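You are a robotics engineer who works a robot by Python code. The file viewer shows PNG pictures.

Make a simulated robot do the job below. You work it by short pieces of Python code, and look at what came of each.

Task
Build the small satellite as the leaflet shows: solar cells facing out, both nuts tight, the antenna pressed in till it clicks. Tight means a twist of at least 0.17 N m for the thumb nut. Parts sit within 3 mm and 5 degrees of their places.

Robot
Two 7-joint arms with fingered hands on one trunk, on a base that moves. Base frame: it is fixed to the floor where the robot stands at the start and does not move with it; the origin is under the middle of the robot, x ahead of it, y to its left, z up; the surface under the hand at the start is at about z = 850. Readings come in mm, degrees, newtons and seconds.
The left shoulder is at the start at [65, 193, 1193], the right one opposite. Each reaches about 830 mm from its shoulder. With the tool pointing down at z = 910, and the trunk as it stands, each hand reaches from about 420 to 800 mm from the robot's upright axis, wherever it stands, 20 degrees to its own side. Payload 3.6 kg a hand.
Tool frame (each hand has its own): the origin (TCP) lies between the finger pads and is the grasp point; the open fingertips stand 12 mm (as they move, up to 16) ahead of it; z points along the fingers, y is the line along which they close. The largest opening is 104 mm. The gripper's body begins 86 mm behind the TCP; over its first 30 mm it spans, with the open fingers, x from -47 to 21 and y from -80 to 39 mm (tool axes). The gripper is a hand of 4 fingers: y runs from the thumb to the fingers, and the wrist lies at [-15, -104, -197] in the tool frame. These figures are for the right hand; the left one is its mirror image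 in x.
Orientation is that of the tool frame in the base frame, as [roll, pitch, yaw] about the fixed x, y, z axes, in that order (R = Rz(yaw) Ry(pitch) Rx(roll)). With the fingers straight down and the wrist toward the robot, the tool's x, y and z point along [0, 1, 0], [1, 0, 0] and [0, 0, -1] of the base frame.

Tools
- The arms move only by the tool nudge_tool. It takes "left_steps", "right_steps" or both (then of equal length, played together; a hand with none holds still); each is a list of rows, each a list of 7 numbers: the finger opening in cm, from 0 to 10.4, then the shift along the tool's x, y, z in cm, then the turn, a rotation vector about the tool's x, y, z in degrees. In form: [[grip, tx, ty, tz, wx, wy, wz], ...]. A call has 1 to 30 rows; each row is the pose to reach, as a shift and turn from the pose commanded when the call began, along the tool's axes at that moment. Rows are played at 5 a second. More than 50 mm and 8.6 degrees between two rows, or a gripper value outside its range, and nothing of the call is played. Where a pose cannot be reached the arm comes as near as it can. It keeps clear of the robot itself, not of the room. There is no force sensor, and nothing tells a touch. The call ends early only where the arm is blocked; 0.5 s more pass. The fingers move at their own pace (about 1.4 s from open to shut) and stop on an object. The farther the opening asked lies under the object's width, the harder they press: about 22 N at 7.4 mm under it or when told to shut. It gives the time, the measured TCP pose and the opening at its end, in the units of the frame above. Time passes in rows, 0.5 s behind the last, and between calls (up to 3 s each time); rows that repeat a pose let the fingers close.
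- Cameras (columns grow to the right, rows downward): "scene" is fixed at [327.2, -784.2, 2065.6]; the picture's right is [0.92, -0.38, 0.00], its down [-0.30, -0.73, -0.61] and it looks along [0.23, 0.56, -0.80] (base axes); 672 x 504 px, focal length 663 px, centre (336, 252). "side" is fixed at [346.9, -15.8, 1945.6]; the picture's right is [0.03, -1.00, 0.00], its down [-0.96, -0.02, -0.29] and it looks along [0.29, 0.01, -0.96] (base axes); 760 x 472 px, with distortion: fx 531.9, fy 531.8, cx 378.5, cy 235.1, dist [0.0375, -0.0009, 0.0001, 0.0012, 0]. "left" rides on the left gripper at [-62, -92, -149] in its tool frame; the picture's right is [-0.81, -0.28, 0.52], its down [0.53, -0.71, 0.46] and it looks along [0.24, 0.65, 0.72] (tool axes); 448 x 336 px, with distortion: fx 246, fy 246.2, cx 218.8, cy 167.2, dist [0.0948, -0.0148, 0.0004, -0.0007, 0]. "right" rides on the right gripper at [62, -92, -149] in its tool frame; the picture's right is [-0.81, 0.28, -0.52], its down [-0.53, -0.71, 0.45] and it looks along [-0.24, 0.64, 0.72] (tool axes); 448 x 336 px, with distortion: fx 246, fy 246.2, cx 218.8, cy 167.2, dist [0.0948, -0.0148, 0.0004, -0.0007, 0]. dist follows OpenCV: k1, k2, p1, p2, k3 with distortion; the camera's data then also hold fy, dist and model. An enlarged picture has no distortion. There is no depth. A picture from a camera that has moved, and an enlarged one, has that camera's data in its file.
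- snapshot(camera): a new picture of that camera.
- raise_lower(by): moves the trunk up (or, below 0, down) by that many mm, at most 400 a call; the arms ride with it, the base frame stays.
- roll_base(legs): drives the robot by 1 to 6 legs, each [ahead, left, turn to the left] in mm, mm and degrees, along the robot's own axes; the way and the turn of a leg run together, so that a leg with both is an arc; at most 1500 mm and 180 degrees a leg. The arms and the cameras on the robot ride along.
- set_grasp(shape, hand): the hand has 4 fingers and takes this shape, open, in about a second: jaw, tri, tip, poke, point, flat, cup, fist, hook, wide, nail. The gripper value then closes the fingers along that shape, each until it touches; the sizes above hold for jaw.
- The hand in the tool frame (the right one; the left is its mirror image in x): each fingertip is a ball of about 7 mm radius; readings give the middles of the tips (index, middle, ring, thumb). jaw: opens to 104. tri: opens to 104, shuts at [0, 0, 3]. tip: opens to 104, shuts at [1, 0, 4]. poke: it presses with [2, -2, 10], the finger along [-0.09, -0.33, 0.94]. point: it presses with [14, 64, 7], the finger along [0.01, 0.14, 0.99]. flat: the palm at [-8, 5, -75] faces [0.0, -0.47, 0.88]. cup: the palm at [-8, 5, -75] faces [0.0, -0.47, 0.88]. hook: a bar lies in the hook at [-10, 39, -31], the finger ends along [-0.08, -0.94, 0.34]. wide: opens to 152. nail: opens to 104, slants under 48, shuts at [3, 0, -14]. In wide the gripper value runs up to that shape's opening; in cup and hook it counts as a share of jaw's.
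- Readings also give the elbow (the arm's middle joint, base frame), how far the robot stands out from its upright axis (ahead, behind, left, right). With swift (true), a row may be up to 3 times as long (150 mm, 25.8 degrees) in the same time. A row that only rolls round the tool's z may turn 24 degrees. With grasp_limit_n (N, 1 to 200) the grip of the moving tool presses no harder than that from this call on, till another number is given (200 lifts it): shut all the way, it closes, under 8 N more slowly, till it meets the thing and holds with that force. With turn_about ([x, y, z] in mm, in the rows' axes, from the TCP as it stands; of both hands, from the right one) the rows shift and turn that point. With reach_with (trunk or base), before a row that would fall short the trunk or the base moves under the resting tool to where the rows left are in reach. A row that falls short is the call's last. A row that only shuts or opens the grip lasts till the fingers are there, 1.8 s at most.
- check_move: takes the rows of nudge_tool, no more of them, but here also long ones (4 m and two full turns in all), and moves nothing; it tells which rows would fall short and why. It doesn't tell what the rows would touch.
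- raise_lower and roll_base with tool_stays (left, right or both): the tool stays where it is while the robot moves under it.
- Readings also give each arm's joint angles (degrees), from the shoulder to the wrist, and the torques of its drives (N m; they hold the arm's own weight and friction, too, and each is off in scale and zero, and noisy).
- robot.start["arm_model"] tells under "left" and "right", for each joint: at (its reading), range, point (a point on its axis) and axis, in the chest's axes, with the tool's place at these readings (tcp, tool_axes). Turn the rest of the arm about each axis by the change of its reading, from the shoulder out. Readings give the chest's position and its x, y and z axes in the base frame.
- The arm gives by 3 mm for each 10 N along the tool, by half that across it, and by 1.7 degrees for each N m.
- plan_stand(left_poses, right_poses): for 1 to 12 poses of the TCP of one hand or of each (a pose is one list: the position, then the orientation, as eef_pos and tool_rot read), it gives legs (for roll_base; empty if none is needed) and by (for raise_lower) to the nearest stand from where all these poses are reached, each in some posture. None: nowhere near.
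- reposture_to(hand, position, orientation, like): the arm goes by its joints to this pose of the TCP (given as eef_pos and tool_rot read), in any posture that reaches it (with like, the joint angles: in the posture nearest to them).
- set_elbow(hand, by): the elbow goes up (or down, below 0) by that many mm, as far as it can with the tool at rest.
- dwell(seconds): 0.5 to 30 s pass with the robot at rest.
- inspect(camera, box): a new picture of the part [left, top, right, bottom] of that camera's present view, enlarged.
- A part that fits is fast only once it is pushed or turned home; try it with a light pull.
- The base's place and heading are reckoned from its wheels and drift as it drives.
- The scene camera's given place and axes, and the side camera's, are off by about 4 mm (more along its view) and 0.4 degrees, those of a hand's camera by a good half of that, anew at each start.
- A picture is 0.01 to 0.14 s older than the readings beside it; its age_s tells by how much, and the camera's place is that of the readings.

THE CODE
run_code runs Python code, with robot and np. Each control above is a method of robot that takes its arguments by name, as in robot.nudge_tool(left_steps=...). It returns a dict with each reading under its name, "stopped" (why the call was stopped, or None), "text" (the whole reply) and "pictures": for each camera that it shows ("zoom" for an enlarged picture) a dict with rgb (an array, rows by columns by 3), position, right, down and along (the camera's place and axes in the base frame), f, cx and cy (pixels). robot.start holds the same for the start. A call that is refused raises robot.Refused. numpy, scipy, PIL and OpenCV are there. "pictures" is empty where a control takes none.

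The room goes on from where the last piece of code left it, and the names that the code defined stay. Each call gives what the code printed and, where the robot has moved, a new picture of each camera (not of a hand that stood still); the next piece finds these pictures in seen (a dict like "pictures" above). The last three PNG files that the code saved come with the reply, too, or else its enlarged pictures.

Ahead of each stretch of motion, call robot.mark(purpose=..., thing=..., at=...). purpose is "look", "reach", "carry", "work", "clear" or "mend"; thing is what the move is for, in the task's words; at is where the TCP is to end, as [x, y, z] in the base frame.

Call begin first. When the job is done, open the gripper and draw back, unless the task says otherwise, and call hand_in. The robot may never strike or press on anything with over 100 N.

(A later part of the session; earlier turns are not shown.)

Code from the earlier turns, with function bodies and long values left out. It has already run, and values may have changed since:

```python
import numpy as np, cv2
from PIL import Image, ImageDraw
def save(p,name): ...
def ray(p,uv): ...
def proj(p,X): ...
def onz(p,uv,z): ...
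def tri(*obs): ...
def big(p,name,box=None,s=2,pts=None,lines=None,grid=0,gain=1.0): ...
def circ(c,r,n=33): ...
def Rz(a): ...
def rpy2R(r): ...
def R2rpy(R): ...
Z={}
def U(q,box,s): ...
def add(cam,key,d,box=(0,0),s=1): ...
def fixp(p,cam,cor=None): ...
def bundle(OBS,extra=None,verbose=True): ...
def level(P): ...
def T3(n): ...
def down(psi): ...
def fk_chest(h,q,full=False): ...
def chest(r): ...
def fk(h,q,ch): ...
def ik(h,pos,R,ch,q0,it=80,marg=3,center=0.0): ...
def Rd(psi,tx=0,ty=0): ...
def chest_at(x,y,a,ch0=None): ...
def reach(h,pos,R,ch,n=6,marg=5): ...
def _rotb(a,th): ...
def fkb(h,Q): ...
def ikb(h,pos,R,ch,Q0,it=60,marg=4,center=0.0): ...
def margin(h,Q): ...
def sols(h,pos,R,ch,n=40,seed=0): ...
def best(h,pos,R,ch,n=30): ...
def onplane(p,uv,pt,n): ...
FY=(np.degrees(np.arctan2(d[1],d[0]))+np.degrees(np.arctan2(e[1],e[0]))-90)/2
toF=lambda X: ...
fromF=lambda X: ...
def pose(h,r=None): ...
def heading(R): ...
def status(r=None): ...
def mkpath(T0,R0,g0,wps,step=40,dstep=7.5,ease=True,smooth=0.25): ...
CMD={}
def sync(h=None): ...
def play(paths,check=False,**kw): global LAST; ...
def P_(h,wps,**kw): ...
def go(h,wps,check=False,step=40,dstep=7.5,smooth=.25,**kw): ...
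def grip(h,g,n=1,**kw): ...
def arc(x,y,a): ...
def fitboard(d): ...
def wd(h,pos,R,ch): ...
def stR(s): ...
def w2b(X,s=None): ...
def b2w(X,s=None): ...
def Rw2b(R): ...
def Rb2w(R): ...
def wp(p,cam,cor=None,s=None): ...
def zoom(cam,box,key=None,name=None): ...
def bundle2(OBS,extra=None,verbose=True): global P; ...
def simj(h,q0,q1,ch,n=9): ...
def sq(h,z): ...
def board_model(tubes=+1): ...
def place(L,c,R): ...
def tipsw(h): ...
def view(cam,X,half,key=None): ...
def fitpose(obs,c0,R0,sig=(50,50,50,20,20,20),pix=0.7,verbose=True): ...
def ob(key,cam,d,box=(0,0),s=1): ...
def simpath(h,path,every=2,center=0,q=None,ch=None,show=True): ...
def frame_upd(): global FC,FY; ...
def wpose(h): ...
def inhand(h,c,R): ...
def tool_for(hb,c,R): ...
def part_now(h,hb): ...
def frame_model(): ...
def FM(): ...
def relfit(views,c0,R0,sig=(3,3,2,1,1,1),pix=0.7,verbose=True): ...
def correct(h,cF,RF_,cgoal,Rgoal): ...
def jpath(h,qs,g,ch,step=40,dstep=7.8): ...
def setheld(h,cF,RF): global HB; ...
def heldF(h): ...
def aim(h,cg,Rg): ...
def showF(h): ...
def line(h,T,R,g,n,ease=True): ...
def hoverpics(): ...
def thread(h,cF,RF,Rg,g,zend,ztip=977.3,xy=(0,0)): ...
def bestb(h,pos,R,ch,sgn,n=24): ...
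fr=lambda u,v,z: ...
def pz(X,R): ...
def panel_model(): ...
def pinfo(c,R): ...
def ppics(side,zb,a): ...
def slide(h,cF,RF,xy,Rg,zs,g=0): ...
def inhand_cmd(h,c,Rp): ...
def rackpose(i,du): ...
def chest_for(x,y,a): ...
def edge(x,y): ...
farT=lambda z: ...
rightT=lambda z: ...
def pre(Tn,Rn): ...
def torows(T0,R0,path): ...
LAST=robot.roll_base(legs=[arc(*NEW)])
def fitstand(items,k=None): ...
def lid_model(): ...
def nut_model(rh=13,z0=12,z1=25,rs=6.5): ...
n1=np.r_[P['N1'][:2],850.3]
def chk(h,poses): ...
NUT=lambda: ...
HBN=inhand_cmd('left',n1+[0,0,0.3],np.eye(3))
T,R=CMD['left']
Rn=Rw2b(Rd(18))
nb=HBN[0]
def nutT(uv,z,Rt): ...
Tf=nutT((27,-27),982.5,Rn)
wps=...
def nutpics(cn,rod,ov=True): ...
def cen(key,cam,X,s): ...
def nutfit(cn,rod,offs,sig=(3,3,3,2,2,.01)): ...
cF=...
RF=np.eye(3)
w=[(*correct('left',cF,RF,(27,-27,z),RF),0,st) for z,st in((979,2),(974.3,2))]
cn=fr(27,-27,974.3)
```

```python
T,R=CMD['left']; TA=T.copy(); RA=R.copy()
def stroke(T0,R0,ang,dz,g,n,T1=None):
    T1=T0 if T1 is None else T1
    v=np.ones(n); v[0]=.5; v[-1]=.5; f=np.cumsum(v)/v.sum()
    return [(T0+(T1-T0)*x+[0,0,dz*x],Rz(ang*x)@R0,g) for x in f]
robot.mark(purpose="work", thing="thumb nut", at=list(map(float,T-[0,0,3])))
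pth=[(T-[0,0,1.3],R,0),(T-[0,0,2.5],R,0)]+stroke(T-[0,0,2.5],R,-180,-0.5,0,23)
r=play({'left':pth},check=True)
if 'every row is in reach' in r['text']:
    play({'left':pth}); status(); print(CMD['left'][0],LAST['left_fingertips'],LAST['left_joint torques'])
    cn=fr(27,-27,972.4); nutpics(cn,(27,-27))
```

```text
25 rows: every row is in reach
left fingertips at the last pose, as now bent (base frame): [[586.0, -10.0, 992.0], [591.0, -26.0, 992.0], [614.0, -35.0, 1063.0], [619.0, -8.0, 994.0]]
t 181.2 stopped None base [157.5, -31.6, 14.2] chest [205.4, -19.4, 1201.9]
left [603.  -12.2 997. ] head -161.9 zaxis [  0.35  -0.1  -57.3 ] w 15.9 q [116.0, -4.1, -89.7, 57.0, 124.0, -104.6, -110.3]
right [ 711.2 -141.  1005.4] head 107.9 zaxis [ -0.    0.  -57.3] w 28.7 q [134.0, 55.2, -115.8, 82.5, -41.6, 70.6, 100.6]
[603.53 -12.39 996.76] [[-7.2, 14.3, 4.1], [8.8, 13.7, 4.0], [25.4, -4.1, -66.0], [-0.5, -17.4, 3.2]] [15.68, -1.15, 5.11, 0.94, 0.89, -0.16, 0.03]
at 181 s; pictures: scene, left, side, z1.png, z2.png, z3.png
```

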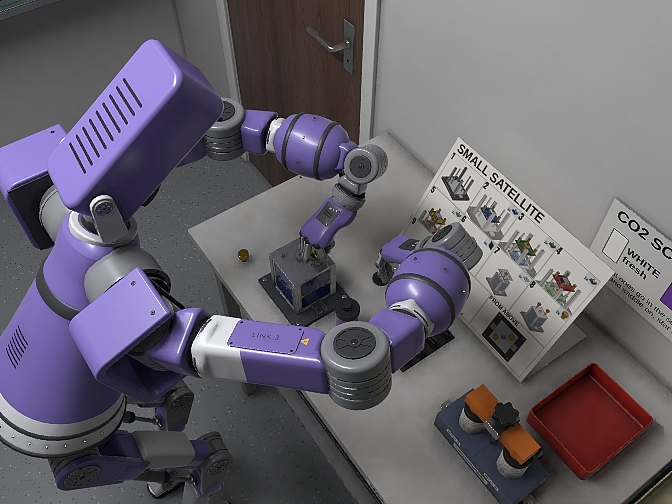

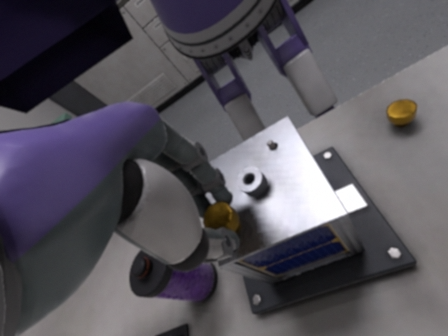

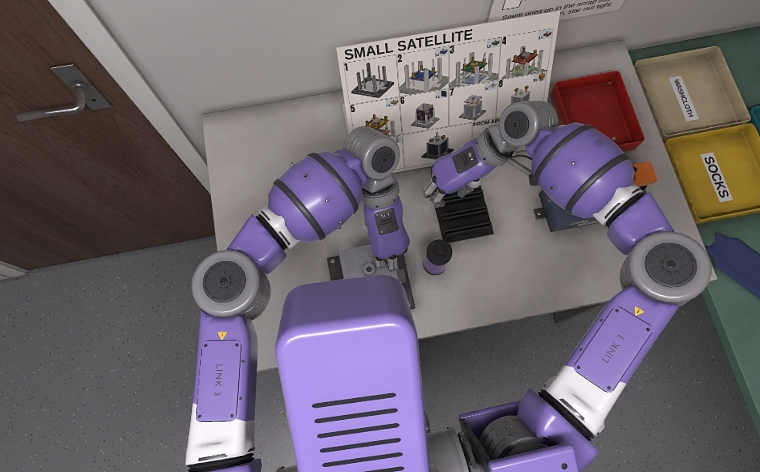

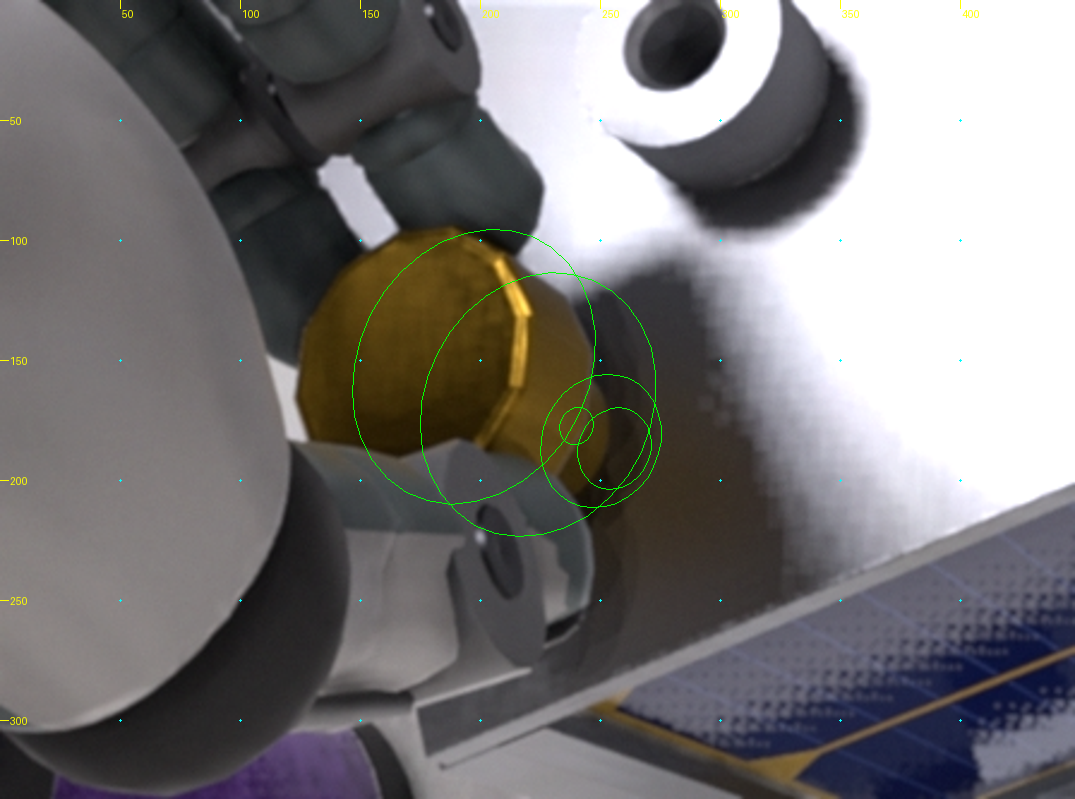

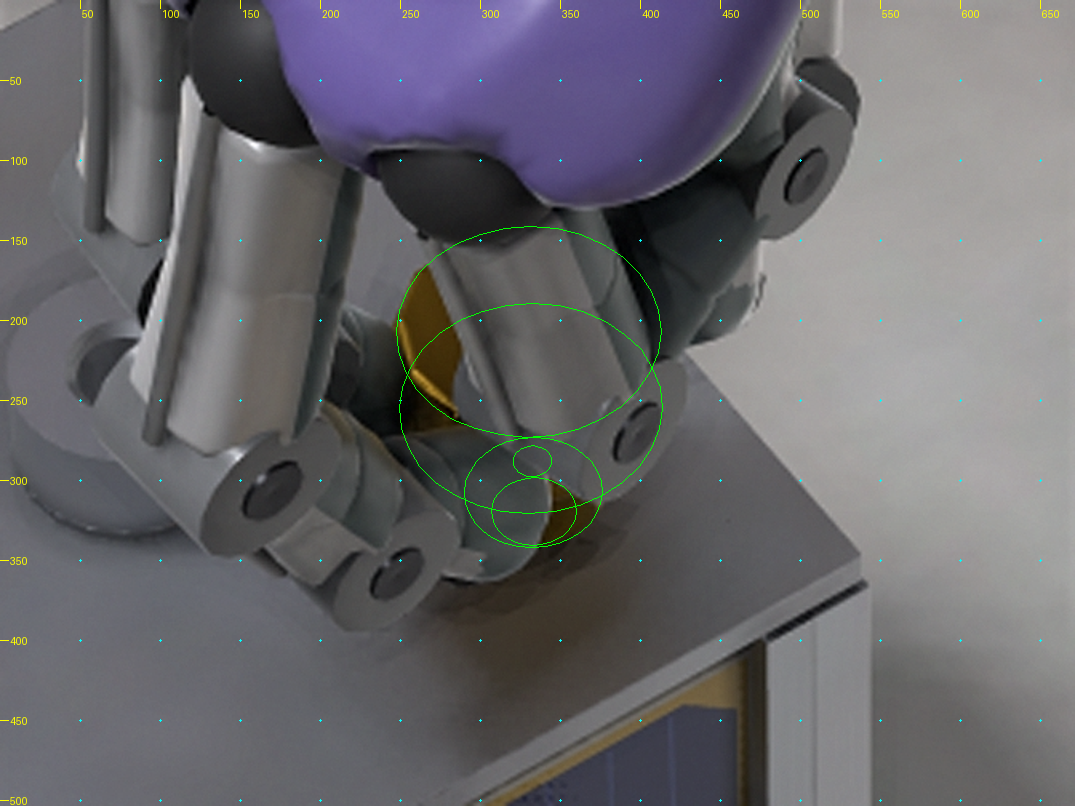

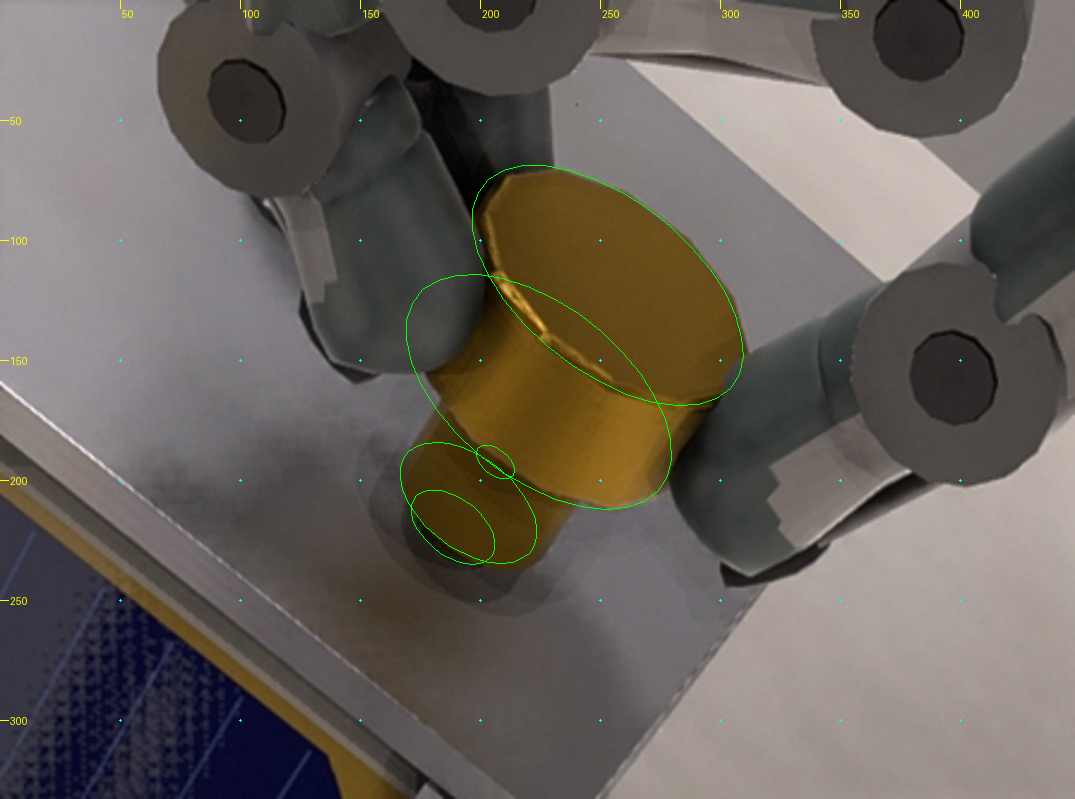

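```python
_,_,pts,axs=fk('left',np.array(LAST['left_joint angles']),chest(LAST)); Tq,Rq,_,_=fk('left',np.array(LAST['left_joint angles']),chest(LAST))
print('j7 axis in tool',axs[6]@Rq,'lever',np.cross(axs[6],Tq-pts[6])@Rq)
Zs={}
def nutz(key,rod=(27,-27)):
    view('right',fr(*rod,985),45,key); Zs[key]=Z[key]
nutz('s1')
def regrip(Tstart,Rstart,ang=180,lim=14,n=13,g=3.5):
    T,R=CMD['left']
    pth=[(T,R,g)]+stroke(T,R,ang,0,g,n,T1=Tstart)
    pth[-1]=(Tstart,Rstart,g); pth.append((Tstart,Rstart,0))
    return play({'left':pth},swift=True,grasp_limit_n=lim)
T2=TA-[0,0,2.2]
regrip(T2,RA); print(LAST['left_fingertips'],LAST['left_joint torques'],pose('left')[0]-CMD['left'][0],LAST['time_s'])
nutz('s2')
play({'left':stroke(T2,RA,-180,-1.0,0,19)},swift=True); status(); print(CMD['left'][0],LAST['left_fingertips'],LAST['left_joint torques'])
nutz('s3')
L=place(NUT(),fr(27,-27,972.4),np.eye(3))+[circ(fr(27,-27,969.4),4)]
for i,k in enumerate(('s1','s2','s3')): big(wp(Z[k],'right'),'z%d.png'%(i+1),box=(130,40,350,270),s=3.5,grid=50,lines=L,gain=1.5)
```

```text
j7 axis in tool [-0.  -0.6 -0.8] lever [-35.34  12.02  -9.06]
[[-9.0, 15.8, 4.8], [9.5, 16.0, 2.9], [24.9, -6.6, -61.6], [0.1, -16.0, 2.3]] [13.46, 1.37, 6.41, -1.77, -0.9, -0.33, 0.02] [-0.43 -1.01 -0.96] 186.3
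t 190.5 stopped None base [157.5, -31.6, 14.2] chest [206.6, -18.2, 1205.3]
left [603.9 -11.7 997.2] head -161.7 zaxis [  0.06  -0.82 -57.29] w 16.8 q [115.2, -3.9, -89.5, 56.7, 124.0, -104.4, -110.8]
right [ 712.5 -140.8 1006. ] head 107.9 zaxis [  0.1    0.03 -57.3 ] w 28.7 q [133.6, 55.1, -115.9, 82.4, -41.5, 70.4, 100.3]
[603.53 -12.39 996.56] [[-7.7, 15.0, 4.4], [8.8, 13.2, 2.3], [25.2, -3.7, -66.0], [0.5, -17.2, 2.8]] [15.0, -2.06, 6.0, 1.14, 1.51, -0.37, 0.0]
at 190 s; pictures: scene, side, z1.png, z2.png, z3.png
```

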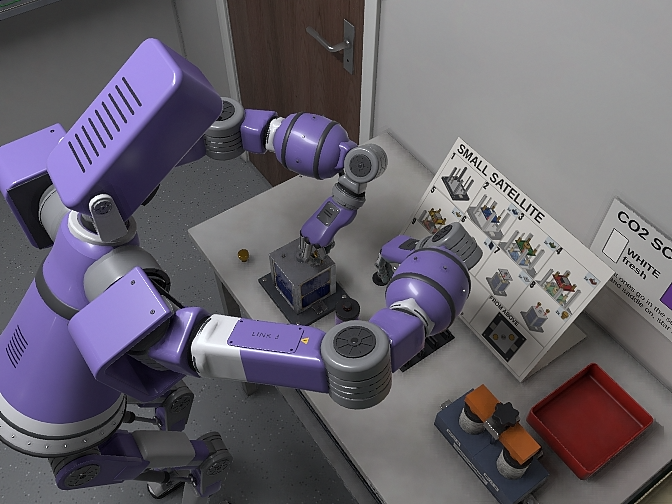

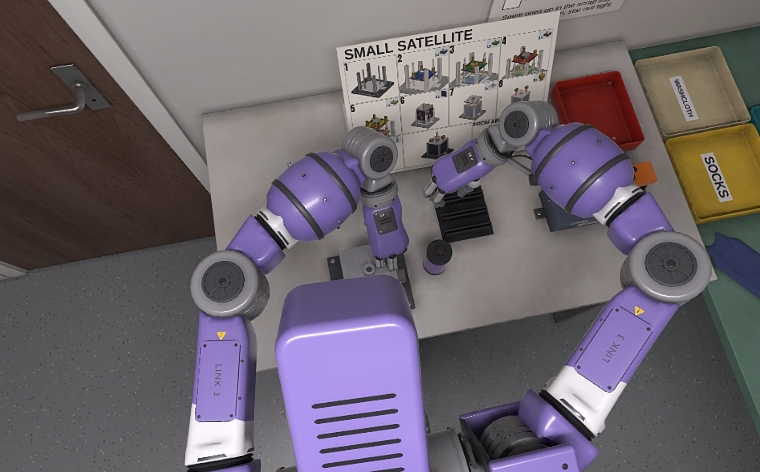

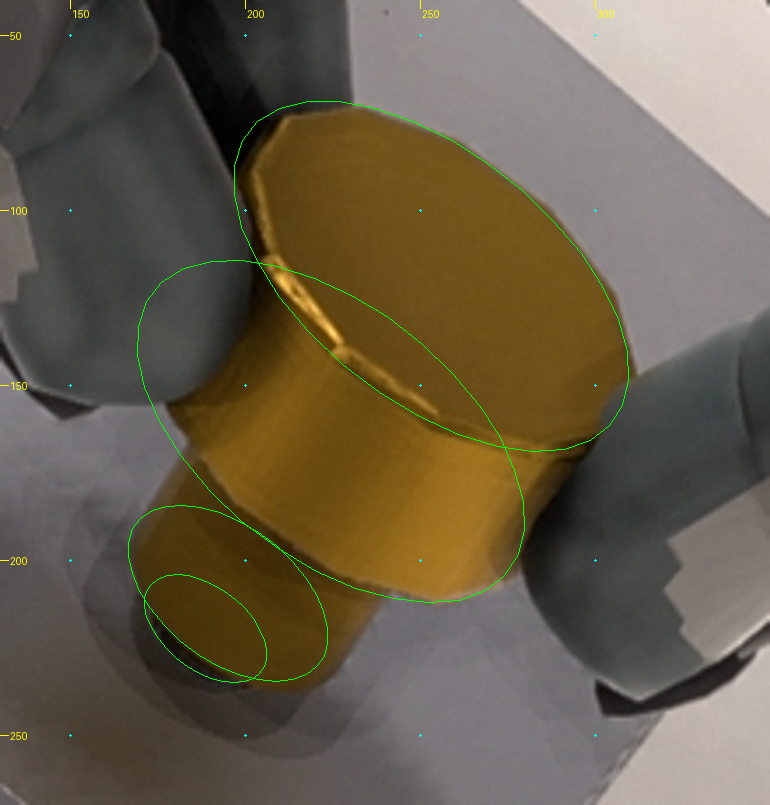

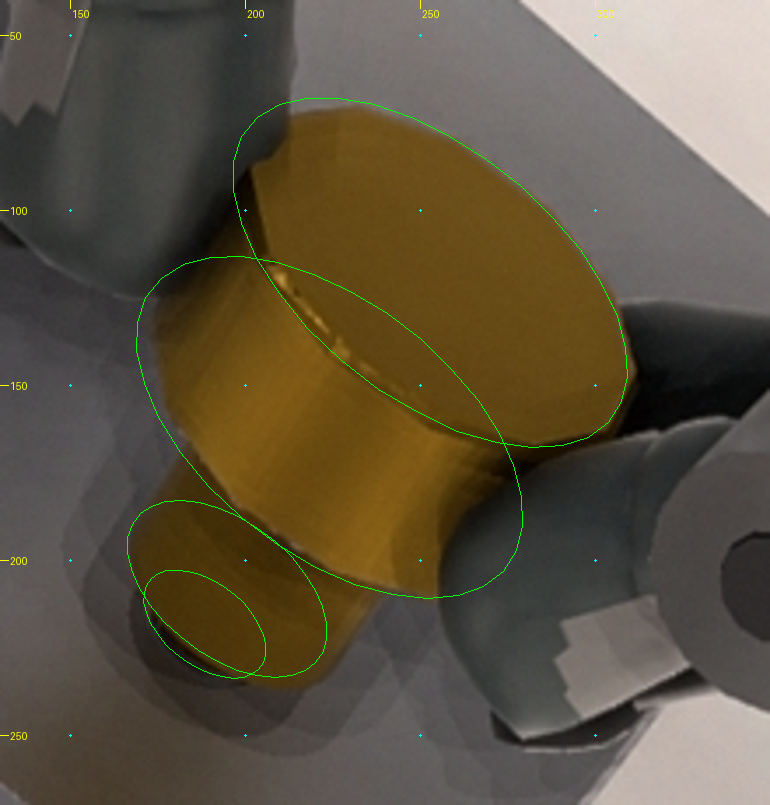

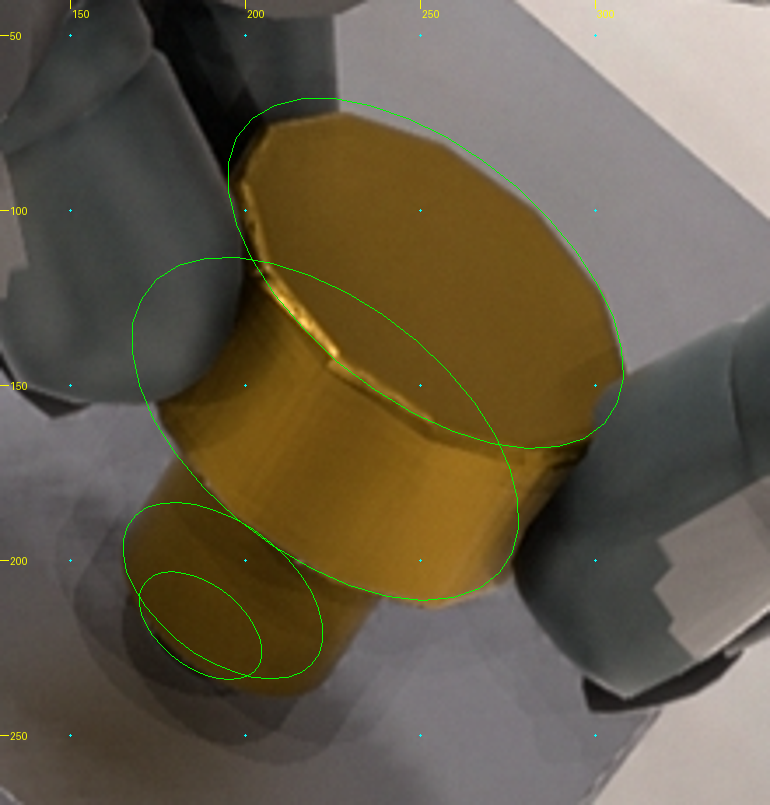

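```python
def goldmask(im):
    f=im.astype(float); return ((f[...,0]-f[...,2])/(f.sum(2)+1e-6)>0.25)
def shift(a,b,mask,init=(0,0)):
    g=lambda im: cv2.GaussianBlur(im.astype(np.float32),(0,0),1.2)
    A,B=g(a),g(b); ys,xs=np.nonzero(mask)
    from scipy.ndimage import map_coordinates
    def grad(I): return np.hypot(cv2.Sobel(I,cv2.CV_32F,1,0),cv2.Sobel(I,cv2.CV_32F,0,1))
    A,B=grad(A),grad(B); va=A[ys,xs]; va=(va-va.mean())/va.std()
    def cost(d):
        vb=map_coordinates(B,[ys+d[1],xs+d[0]],order=1,mode='nearest'); return -np.mean(va*(vb-vb.mean())/vb.std())
    c=min(((cost((x,y)),x,y) for x in range(-16,17,2) for y in range(-16,21,2)))
    from scipy.optimize import minimize
    r=minimize(cost,c[1:],method='Nelder-Mead',options=dict(xatol=.02,initial_simplex=np.array([c[1:],(c[1]+1,c[2]),(c[1],c[2]+1)],float))); return r.x,-r.fun
def bgmask(key,rod):
    p=wp(Z[key],'right'); m=np.zeros(p['rgb'].shape[:2],np.uint8)
    if rod==(27,-27): segs=[((5,-50,969.4),(48,-50,969.4)),((5,-50,965.4),(48,-50,965.4)),((50,-48,969.4),(50,-20,969.4))]
    else: segs=[((-50,50,969.4),(-50,-5,969.4)),((-50,50,969.4),(-38,50,969.4))]
    for a,b in segs:
        q=proj(p,[fr(*a),fr(*b)]); cv2.line(m,tuple(int(v) for v in q[0]),tuple(int(v) for v in q[1]),1,16)
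    m[:3]=0;m[-3:]=0;m[:,:3]=0;m[:,-3:]=0
    return m>0
def dheight(k0,k1,rod=(27,-27),z=972):
    a,b=Z[k0]['rgb'],Z[k1]['rgb']
    db,cb=shift(a.mean(2),b.mean(2),bgmask(k0,rod))
    ga,gb=goldmask(a),goldmask(b); m=cv2.dilate(ga.astype(np.uint8),np.ones((9,9)))>0
    fa=lambda im:(im[...,0].astype(float)-im[...,2])/(im.astype(float).sum(2)+20)*255
    p=wp(Z[k0],'right'); ax=proj(p,fr(*rod,z+13))[0]-proj(p,fr(*rod,z+12))[0]
    c=proj(p,fr(*rod,z+12))[0]; ys,xs=np.mgrid[:m.shape[0],:m.shape[1]]; n=np.array([-ax[1],ax[0]])/np.linalg.norm(ax)
    m&=np.abs((xs-c[0])*n[0]+(ys-c[1])*n[1])<8*np.linalg.norm(ax)
    dn,cn_=shift(fa(a),fa(b),m)
    d=dn-db; print(k0,'->',k1,'bg',db,round(cb,2),'nut',dn,round(cn_,2),'dz %.2f mm'%(d@ax/(ax@ax)),'side %.2f px'%(d@n))
dheight('s1','s2'); dheight('s1','s3'); dheight('s2','s3')
big(wp(Z['s3'],'right'),'z1.png',s=2,gain=1.3)
```

```text
s1 -> s2 bg [-0.96 -1.15] 0.92 nut [-0.44 -0.74] 0.99 dz -0.01 mm side 0.66 px
s1 -> s3 bg [-1.25 -0.1 ] 0.97 nut [-1.39  0.47] 0.92 dz -0.13 mm side 0.19 px
s2 -> s3 bg [-0.34  1.08] 0.91 nut [-0.8   1.37] 0.94 dz -0.11 mm side -0.23 px
at 190 s; pictures: z1.png
```

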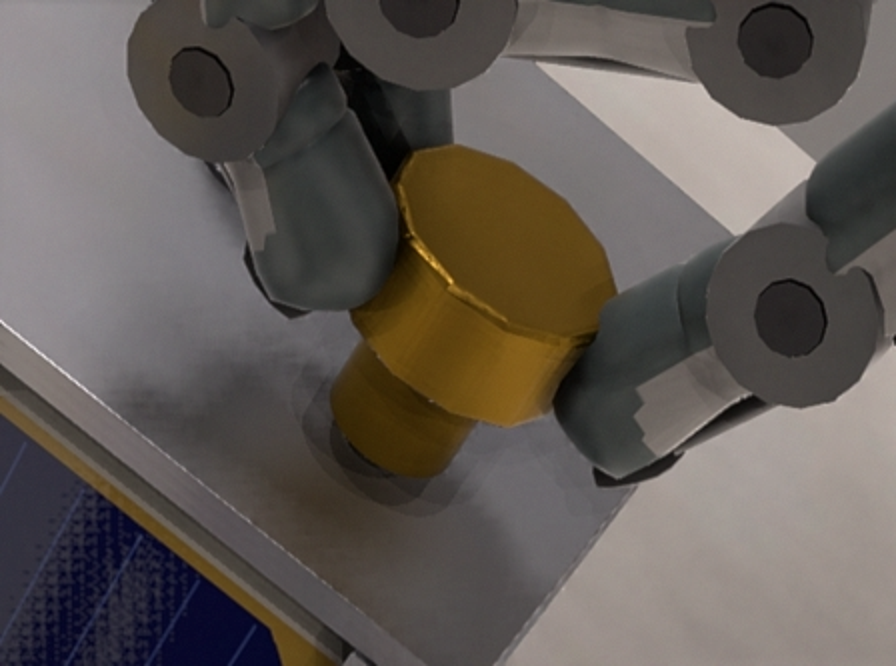

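```python
for k in('s1','s2','s3'): print(k,Z[k]['f'],Z[k]['cx'],Z[k]['cy'],Z[k]['along'],Z[k]['position'])
def warp_to(k1,k0):
    a,b=Z[k0],Z[k1]
    K=lambda p:np.array([[p['f'],0,p['cx']],[0,p.get('fy',p['f']),p['cy']],[0,0,1.]]); M=lambda p:np.stack([p['right'],p['down'],p['along']])
    H=K(a)@M(a)@np.linalg.inv(M(b))@np.linalg.inv(K(b))
    q=dict(a); q['rgb']=cv2.warpPerspective(b['rgb'],H,a['rgb'].shape[1::-1],flags=cv2.INTER_CUBIC,borderMode=cv2.BORDER_REPLICATE); return q
Z['w2']=warp_to('s2','s1'); Z['w3']=warp_to('s3','s1')
dheight('s1','w2'); dheight('s1','w3')
def anag(k0,k1,name,d=(0,0),s=2.6):
    a=Z[k0]['rgb'].mean(2); b=Z[k1]['rgb'].mean(2)
    b=cv2.warpAffine(b,np.float32([[1,0,-d[0]],[0,1,-d[1]]]),b.shape[::-1]); b*=np.median(a)/np.median(b)
    im=np.clip(np.stack([a,b,b],2)*1.7,0,255).astype(np.uint8); Image.fromarray(im).resize((int(448*s),int(336*s)),Image.BICUBIC).save(name)
db,_=shift(Z['s1']['rgb'].mean(2),Z['w3']['rgb'].mean(2),bgmask('s1',(27,-27))); anag('s1','w3','z1.png',db)
```

```text
s1 1427.2 325.7 683.3 [ 0.04  0.69 -0.73] [ 681.2 -247.5 1154.3]
s2 1427.2 325.7 680.6 [ 0.04  0.69 -0.73] [ 681.  -247.6 1154.6]
s3 1427.2 325.7 683.3 [ 0.04  0.69 -0.73] [ 681.5 -247.3 1154.4]
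s1 -> w2 bg [-0.41  1.81] 0.92 nut [0.1  2.15] 0.99 dz -0.00 mm side 0.61 px
s1 -> w3 bg [-1.63  0.24] 0.97 nut [-1.68  0.76] 0.92 dz -0.11 mm side 0.24 px
at 190 s; pictures: z1.png
```

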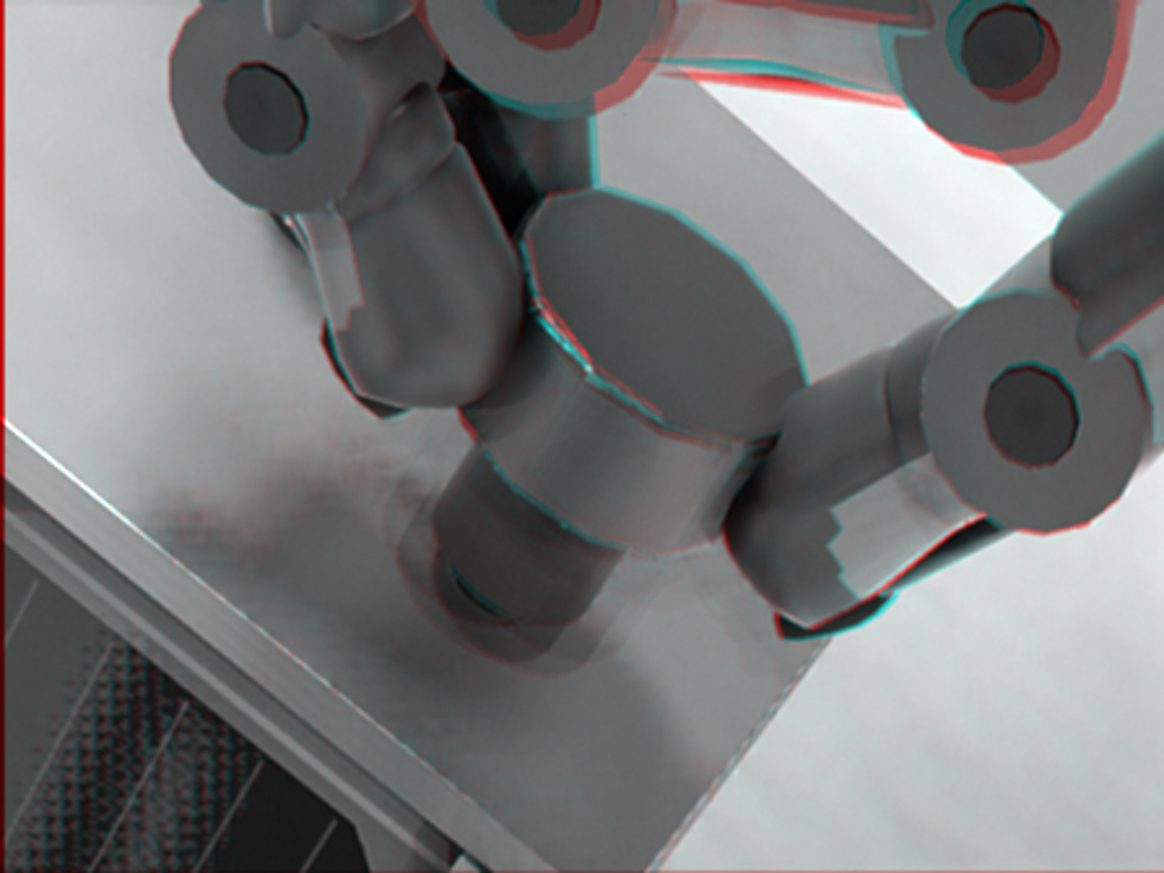

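```python
from scipy.ndimage import map_coordinates
def edgepos(im,c,ax,n,t0,t1,ws,chan):
    ts=np.arange(t0,t1,.02); out=[]
    for w in ws:
        q=c+np.outer(ts,ax)+w*n; v=map_coordinates(chan,[q[:,1],q[:,0]],order=1,mode='nearest'); g=np.abs(np.gradient(cv2.GaussianBlur(v[:,None],(0,0),8).ravel())); out.append(ts[g.argmax()])
    return np.median(out)
def nuttop(key,ref,rod):
    """height of the nut's top silhouette (mm, arbitrary zero), background registered to ref"""
    Z['_w']=warp_to(key,ref); db,cb=shift(Z[ref]['rgb'].mean(2),Z['_w']['rgb'].mean(2),bgmask(ref,rod))
    im=Z['_w']['rgb'].astype(float); p=wp(Z[ref],'right'); c=proj(p,fr(*rod,995))[0]+db; ax=proj(p,fr(*rod,1002))[0]-proj(p,fr(*rod,1001))[0]
    n=np.array([-ax[1],ax[0]]); chan=im[...,2]
    return edgepos(im,c,ax,n,5,15,np.linspace(-3,5,17),chan)
h0=[nuttop(k,'s1',(27,-27)) for k in('s1','s2','s3')]; print(h0)
RS=Rz(10)@RA; zc=CMD['left'][0][2]; hist=[]
for i in range(3):
    T2=np.r_[TA[:2],zc+0.3]
    regrip(T2,RS,ang=190 if i==0 else 200,n=14)
    r=play({'left':stroke(T2,RS,-200,-0.85,0,20)},swift=True); zc=CMD['left'][0][2]
    k='s%d'%(4+i); nutz(k); h=nuttop(k,'s1',(27,-27))
    print(k,'h %.2f'%h,r['stopped'],pose('left')[0]-CMD['left'][0],'head %.1f'%heading(pose('left')[1]),LAST['left_joint torques'],LAST['left_fingertips'],LAST['left_joint angles'])
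    if r['stopped'] or h0[2]-h<0.3*(i+1): break
big(wp(Z[k],'right'),'z1.png',s=2.4,gain=1.5,lines=place(NUT(),fr(27,-27,969.4),np.eye(3)))
```

```text
[np.float64(9.639999999999901), np.float64(9.539999999999903), np.float64(9.159999999999911)]
s4 h 8.64 None [-0.03 -0.81  1.29] head -172.0 [15.01, -1.58, 5.67, 0.16, 1.24, -0.24, -0.03] [[-7.4, 13.9, 4.3], [8.5, 13.8, 3.2], [24.7, -5.4, -64.9], [-0.7, -17.9, 4.1]] [117.5, -7.6, -93.1, 52.9, 124.8, -108.8, -120.8]
s5 h 8.08 None [ 1.17 -0.91 -0.06] head -171.6 [14.96, -1.09, 5.6, 0.37, 1.09, -0.54, 0.04] [[-8.9, 14.8, 3.8], [8.9, 14.1, 3.1], [25.1, -3.9, -66.3], [-2.5, -16.7, 2.7]] [117.4, -7.3, -93.1, 53.3, 124.9, -108.1, -120.6]
s6 h 8.80 None [-0.43  1.19  0.89] head -171.7 [14.65, -1.72, 6.18, 1.04, 1.58, -0.4, -0.07] [[-8.8, 12.8, 3.9], [10.0, 13.8, 2.8], [25.3, -4.1, -66.1], [0.7, -18.1, 3.6]] [117.0, -7.4, -93.4, 53.1, 124.8, -108.3, -120.9]
at 220 s; pictures: scene, left, side, z1.png
```

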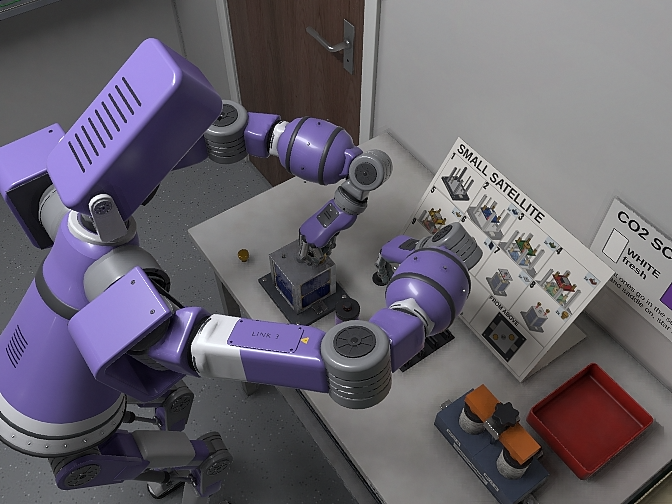

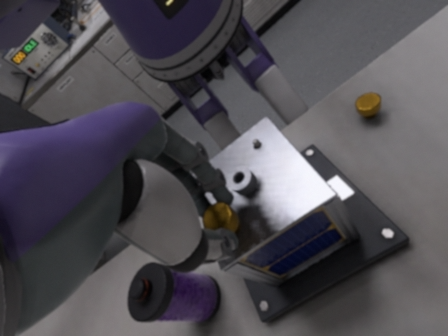

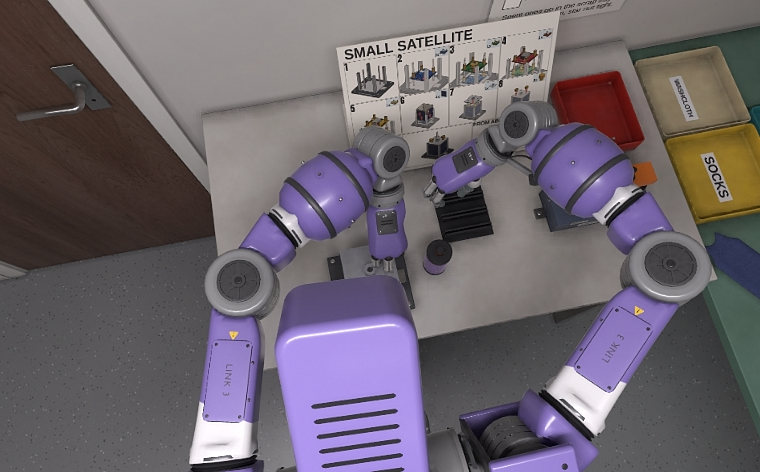

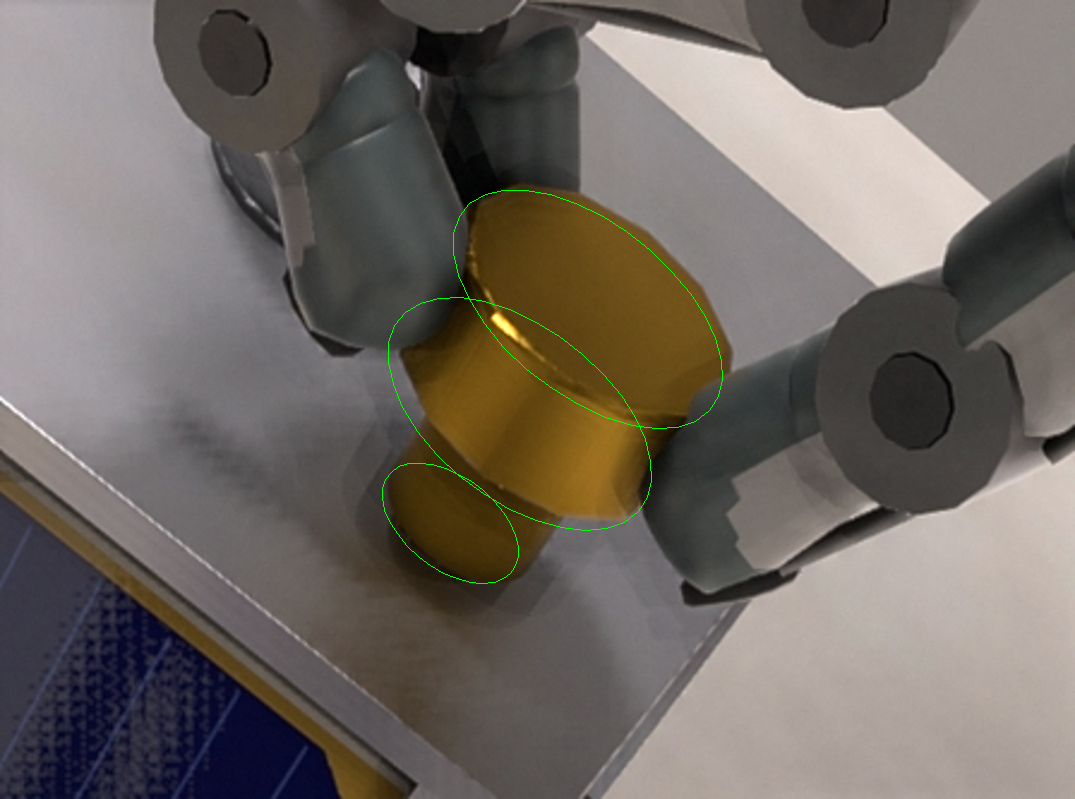

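```python
for a,b in(('s5','s6'),('s4','s6'),('s1','s6')):
    Z['_w']=warp_to(b,a); db,cb=shift(Z[a]['rgb'].mean(2),Z['_w']['rgb'].mean(2),bgmask(a,(27,-27))); print(a,b,db,cb,nuttop(a,a,(27,-27)),nuttop(b,a,(27,-27)))
    if a=='s5': anag(a,'_w','z1.png',db)
    if a=='s1': anag(a,'_w','z2.png',db)
```

```text
s5 s6 [-2.53  0.47] 0.8682795763015747 7.939999999999937 8.71999999999992
s4 s6 [-2.46 -0.42] 0.8353457450866699 8.499999999999925 8.75999999999992
s1 s6 [-7.65 -2.26] 0.776286780834198 9.639999999999901 8.799999999999919
at 220 s; pictures: z1.png, z2.png
```

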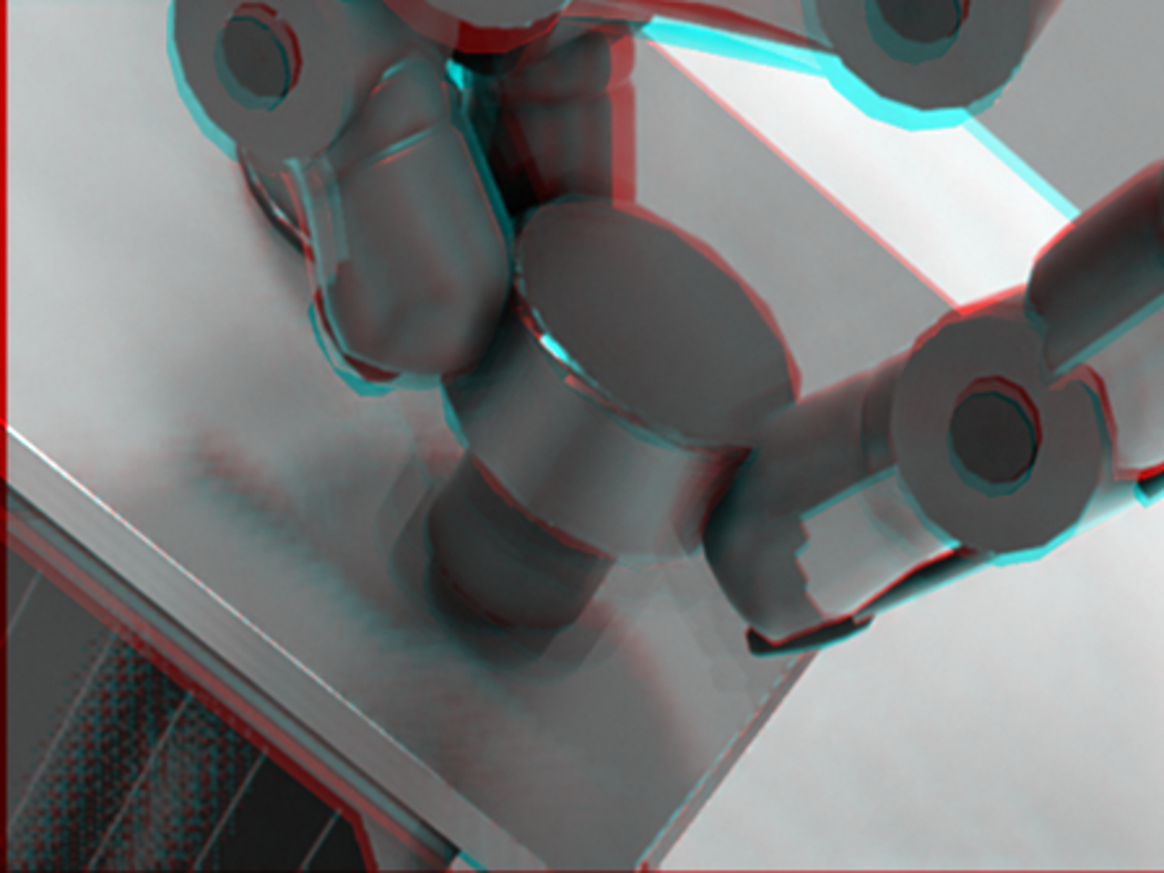

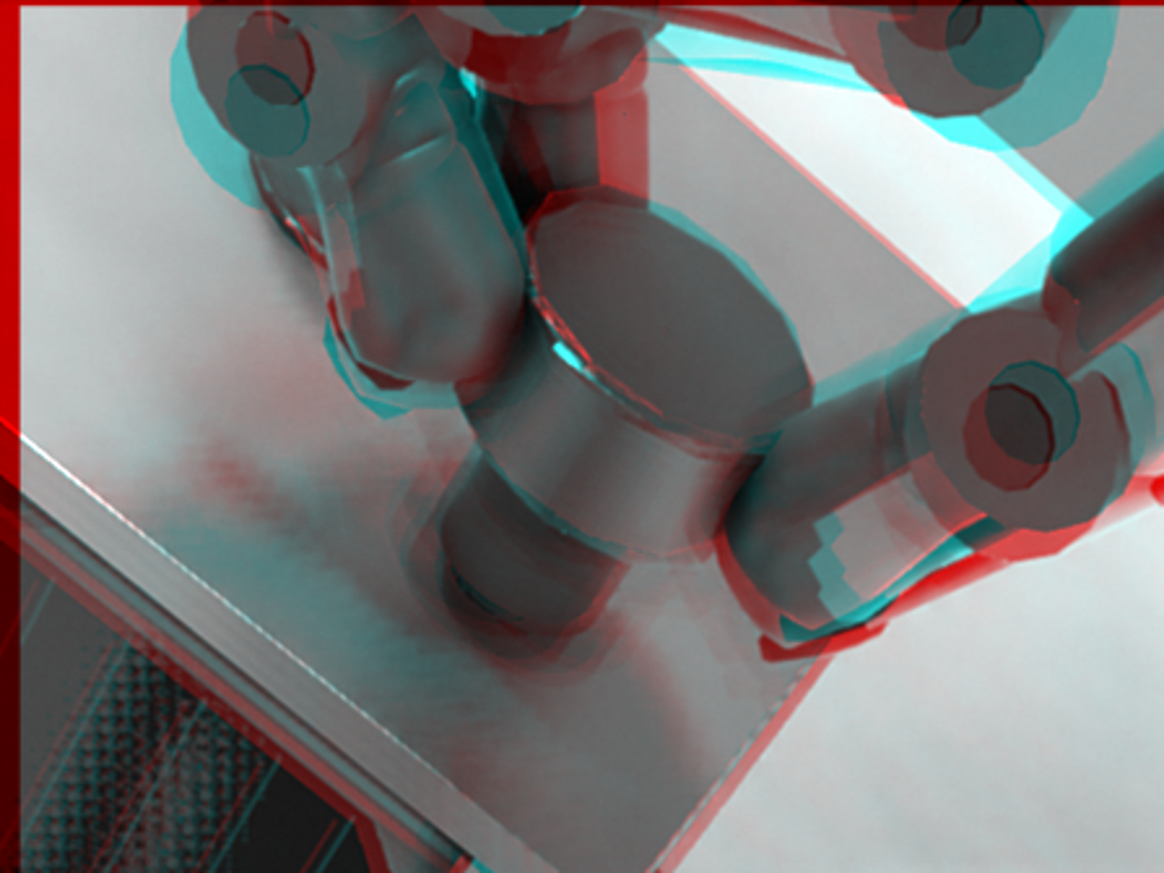

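```python
LM=place(lid_model(),fr(0,0,966.4),Rz(FY-90))
view('scene',fr(0,0,965),95,'b'); big(wp(Z['b'],'scene'),'z1.png',s=1.6,gain=1.3,grid=50,lines=LM[:1])
view('right',fr(0,0,968),85,'d'); big(wp(Z['d'],'right'),'z2.png',s=2.6,grid=50,gain=1.3,lines=LM[:1]+FM())
view('right',fr(27,-27,972),22,'d2'); big(wp(Z['d2'],'right'),'z3.png',s=2.2,gain=1.8)
```

```text
at 220 s; pictures: z1.png, z2.png, z3.png
```

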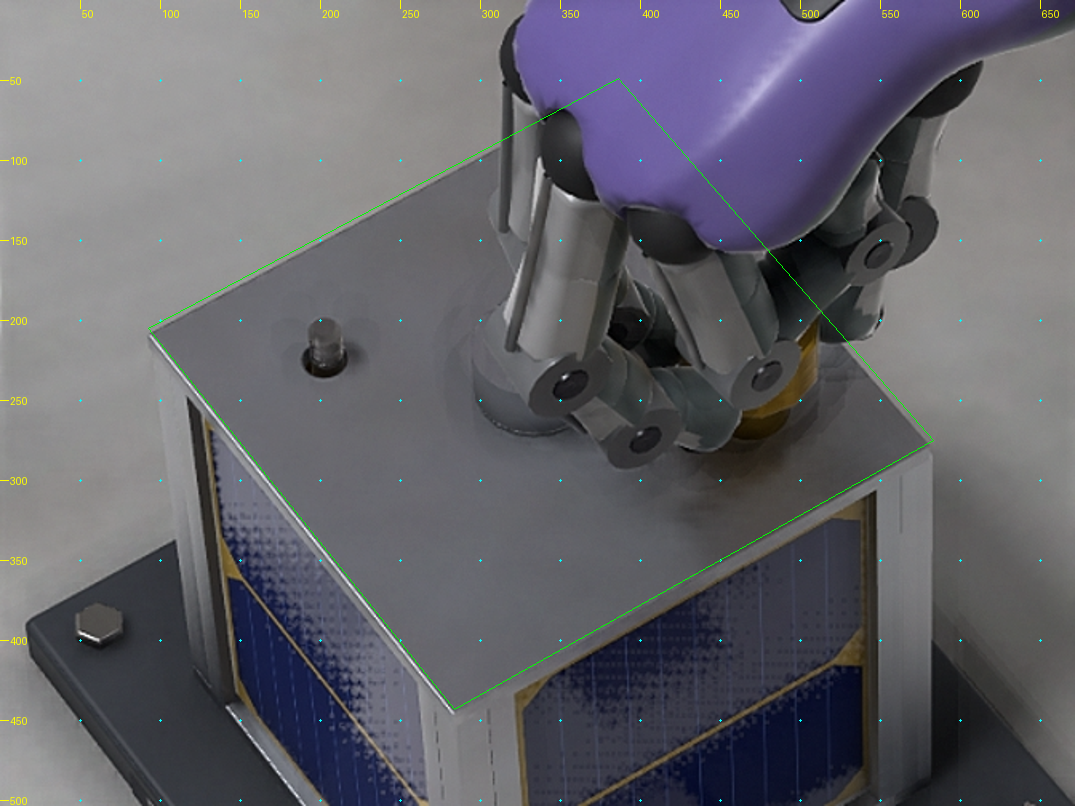

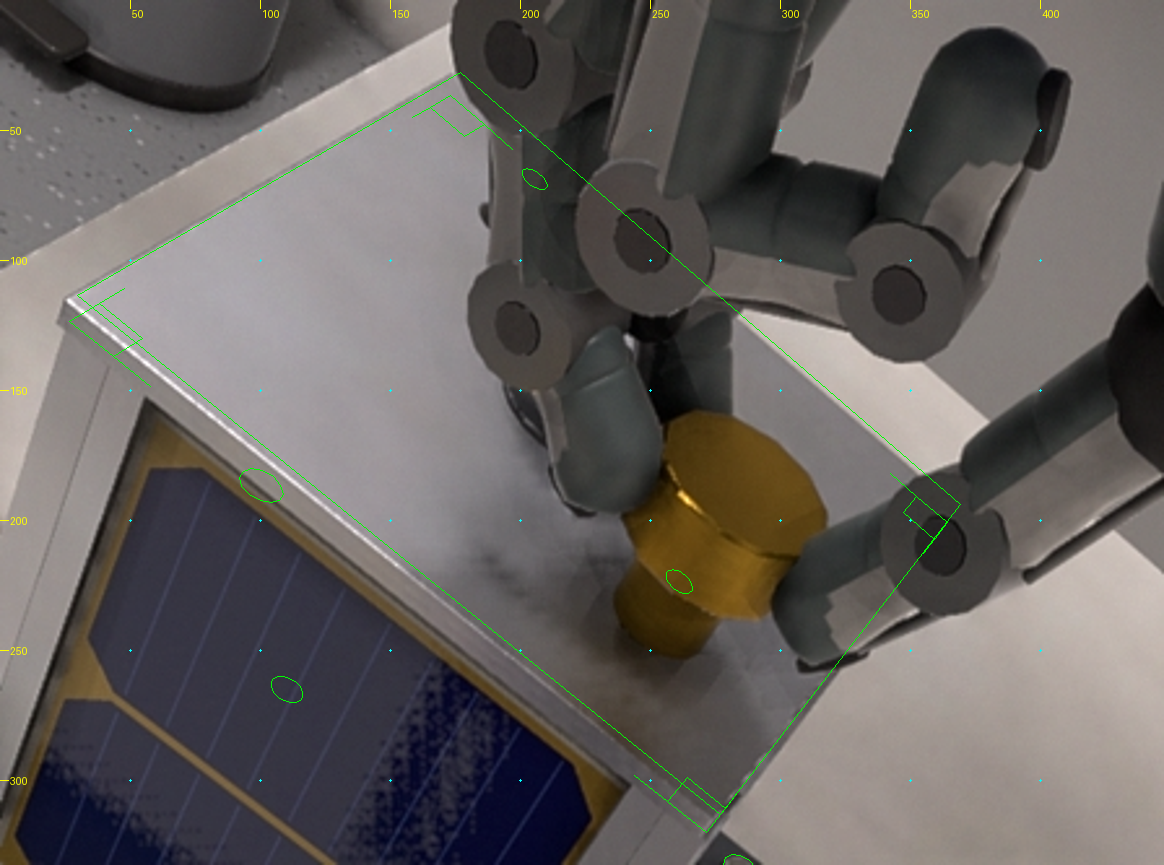

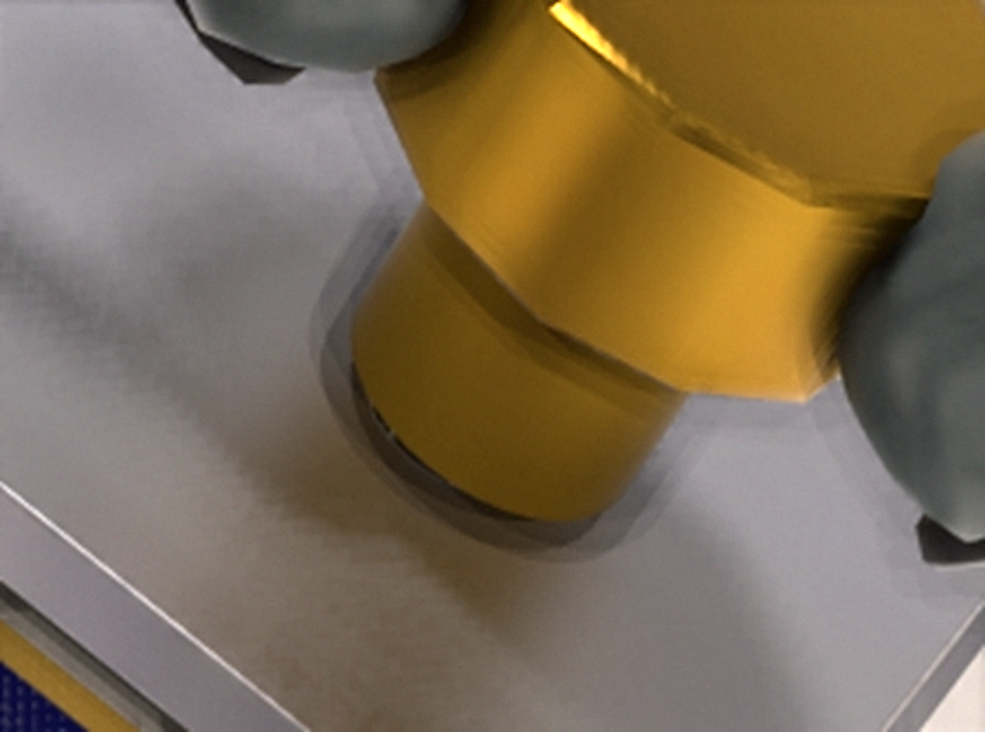

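```python
def bgmask(key,rod):
    p=wp(Z[key],'right'); m=np.zeros(p['rgb'].shape[:2],np.uint8)
    q=proj(p,[fr(0,-47.4,959),fr(46,-47.4,959),fr(46,-47.4,940),fr(0,-47.4,940)]); cv2.fillPoly(m,[q.astype(np.int32)],1)
    m[:8]=0;m[-8:]=0;m[:,:8]=0;m[:,-8:]=0
    return m>0
print(bgmask('s1',None).sum())
for k in('s1','s2','s3','s4','s5','s6'):
    Z['_w']=warp_to(k,'s1'); print(k,shift(Z['s1']['rgb'].mean(2),Z['_w']['rgb'].mean(2),bgmask('s1',None)),nuttop(k,'s1',(27,-27)))
```

```text
8115
s1 (array([0., 0.]), np.float64(0.9999999403953552)) 9.639999999999901
s2 (array([0.52, 2.46]), np.float64(0.9538351893424988)) 9.519999999999904
s3 (array([-1.33,  0.41]), np.float64(0.9138737320899963)) 9.139999999999912
s4 (array([-0.62,  1.52]), np.float64(0.8901723027229309)) 8.599999999999923
s5 (array([-0.63,  0.44]), np.float64(0.9240634441375732)) 8.019999999999936
s6 (array([-0.4 , -3.42]), np.float64(0.8594781160354614)) 7.739999999999942
at 220 s; pictures: none, as the robot has not moved
```

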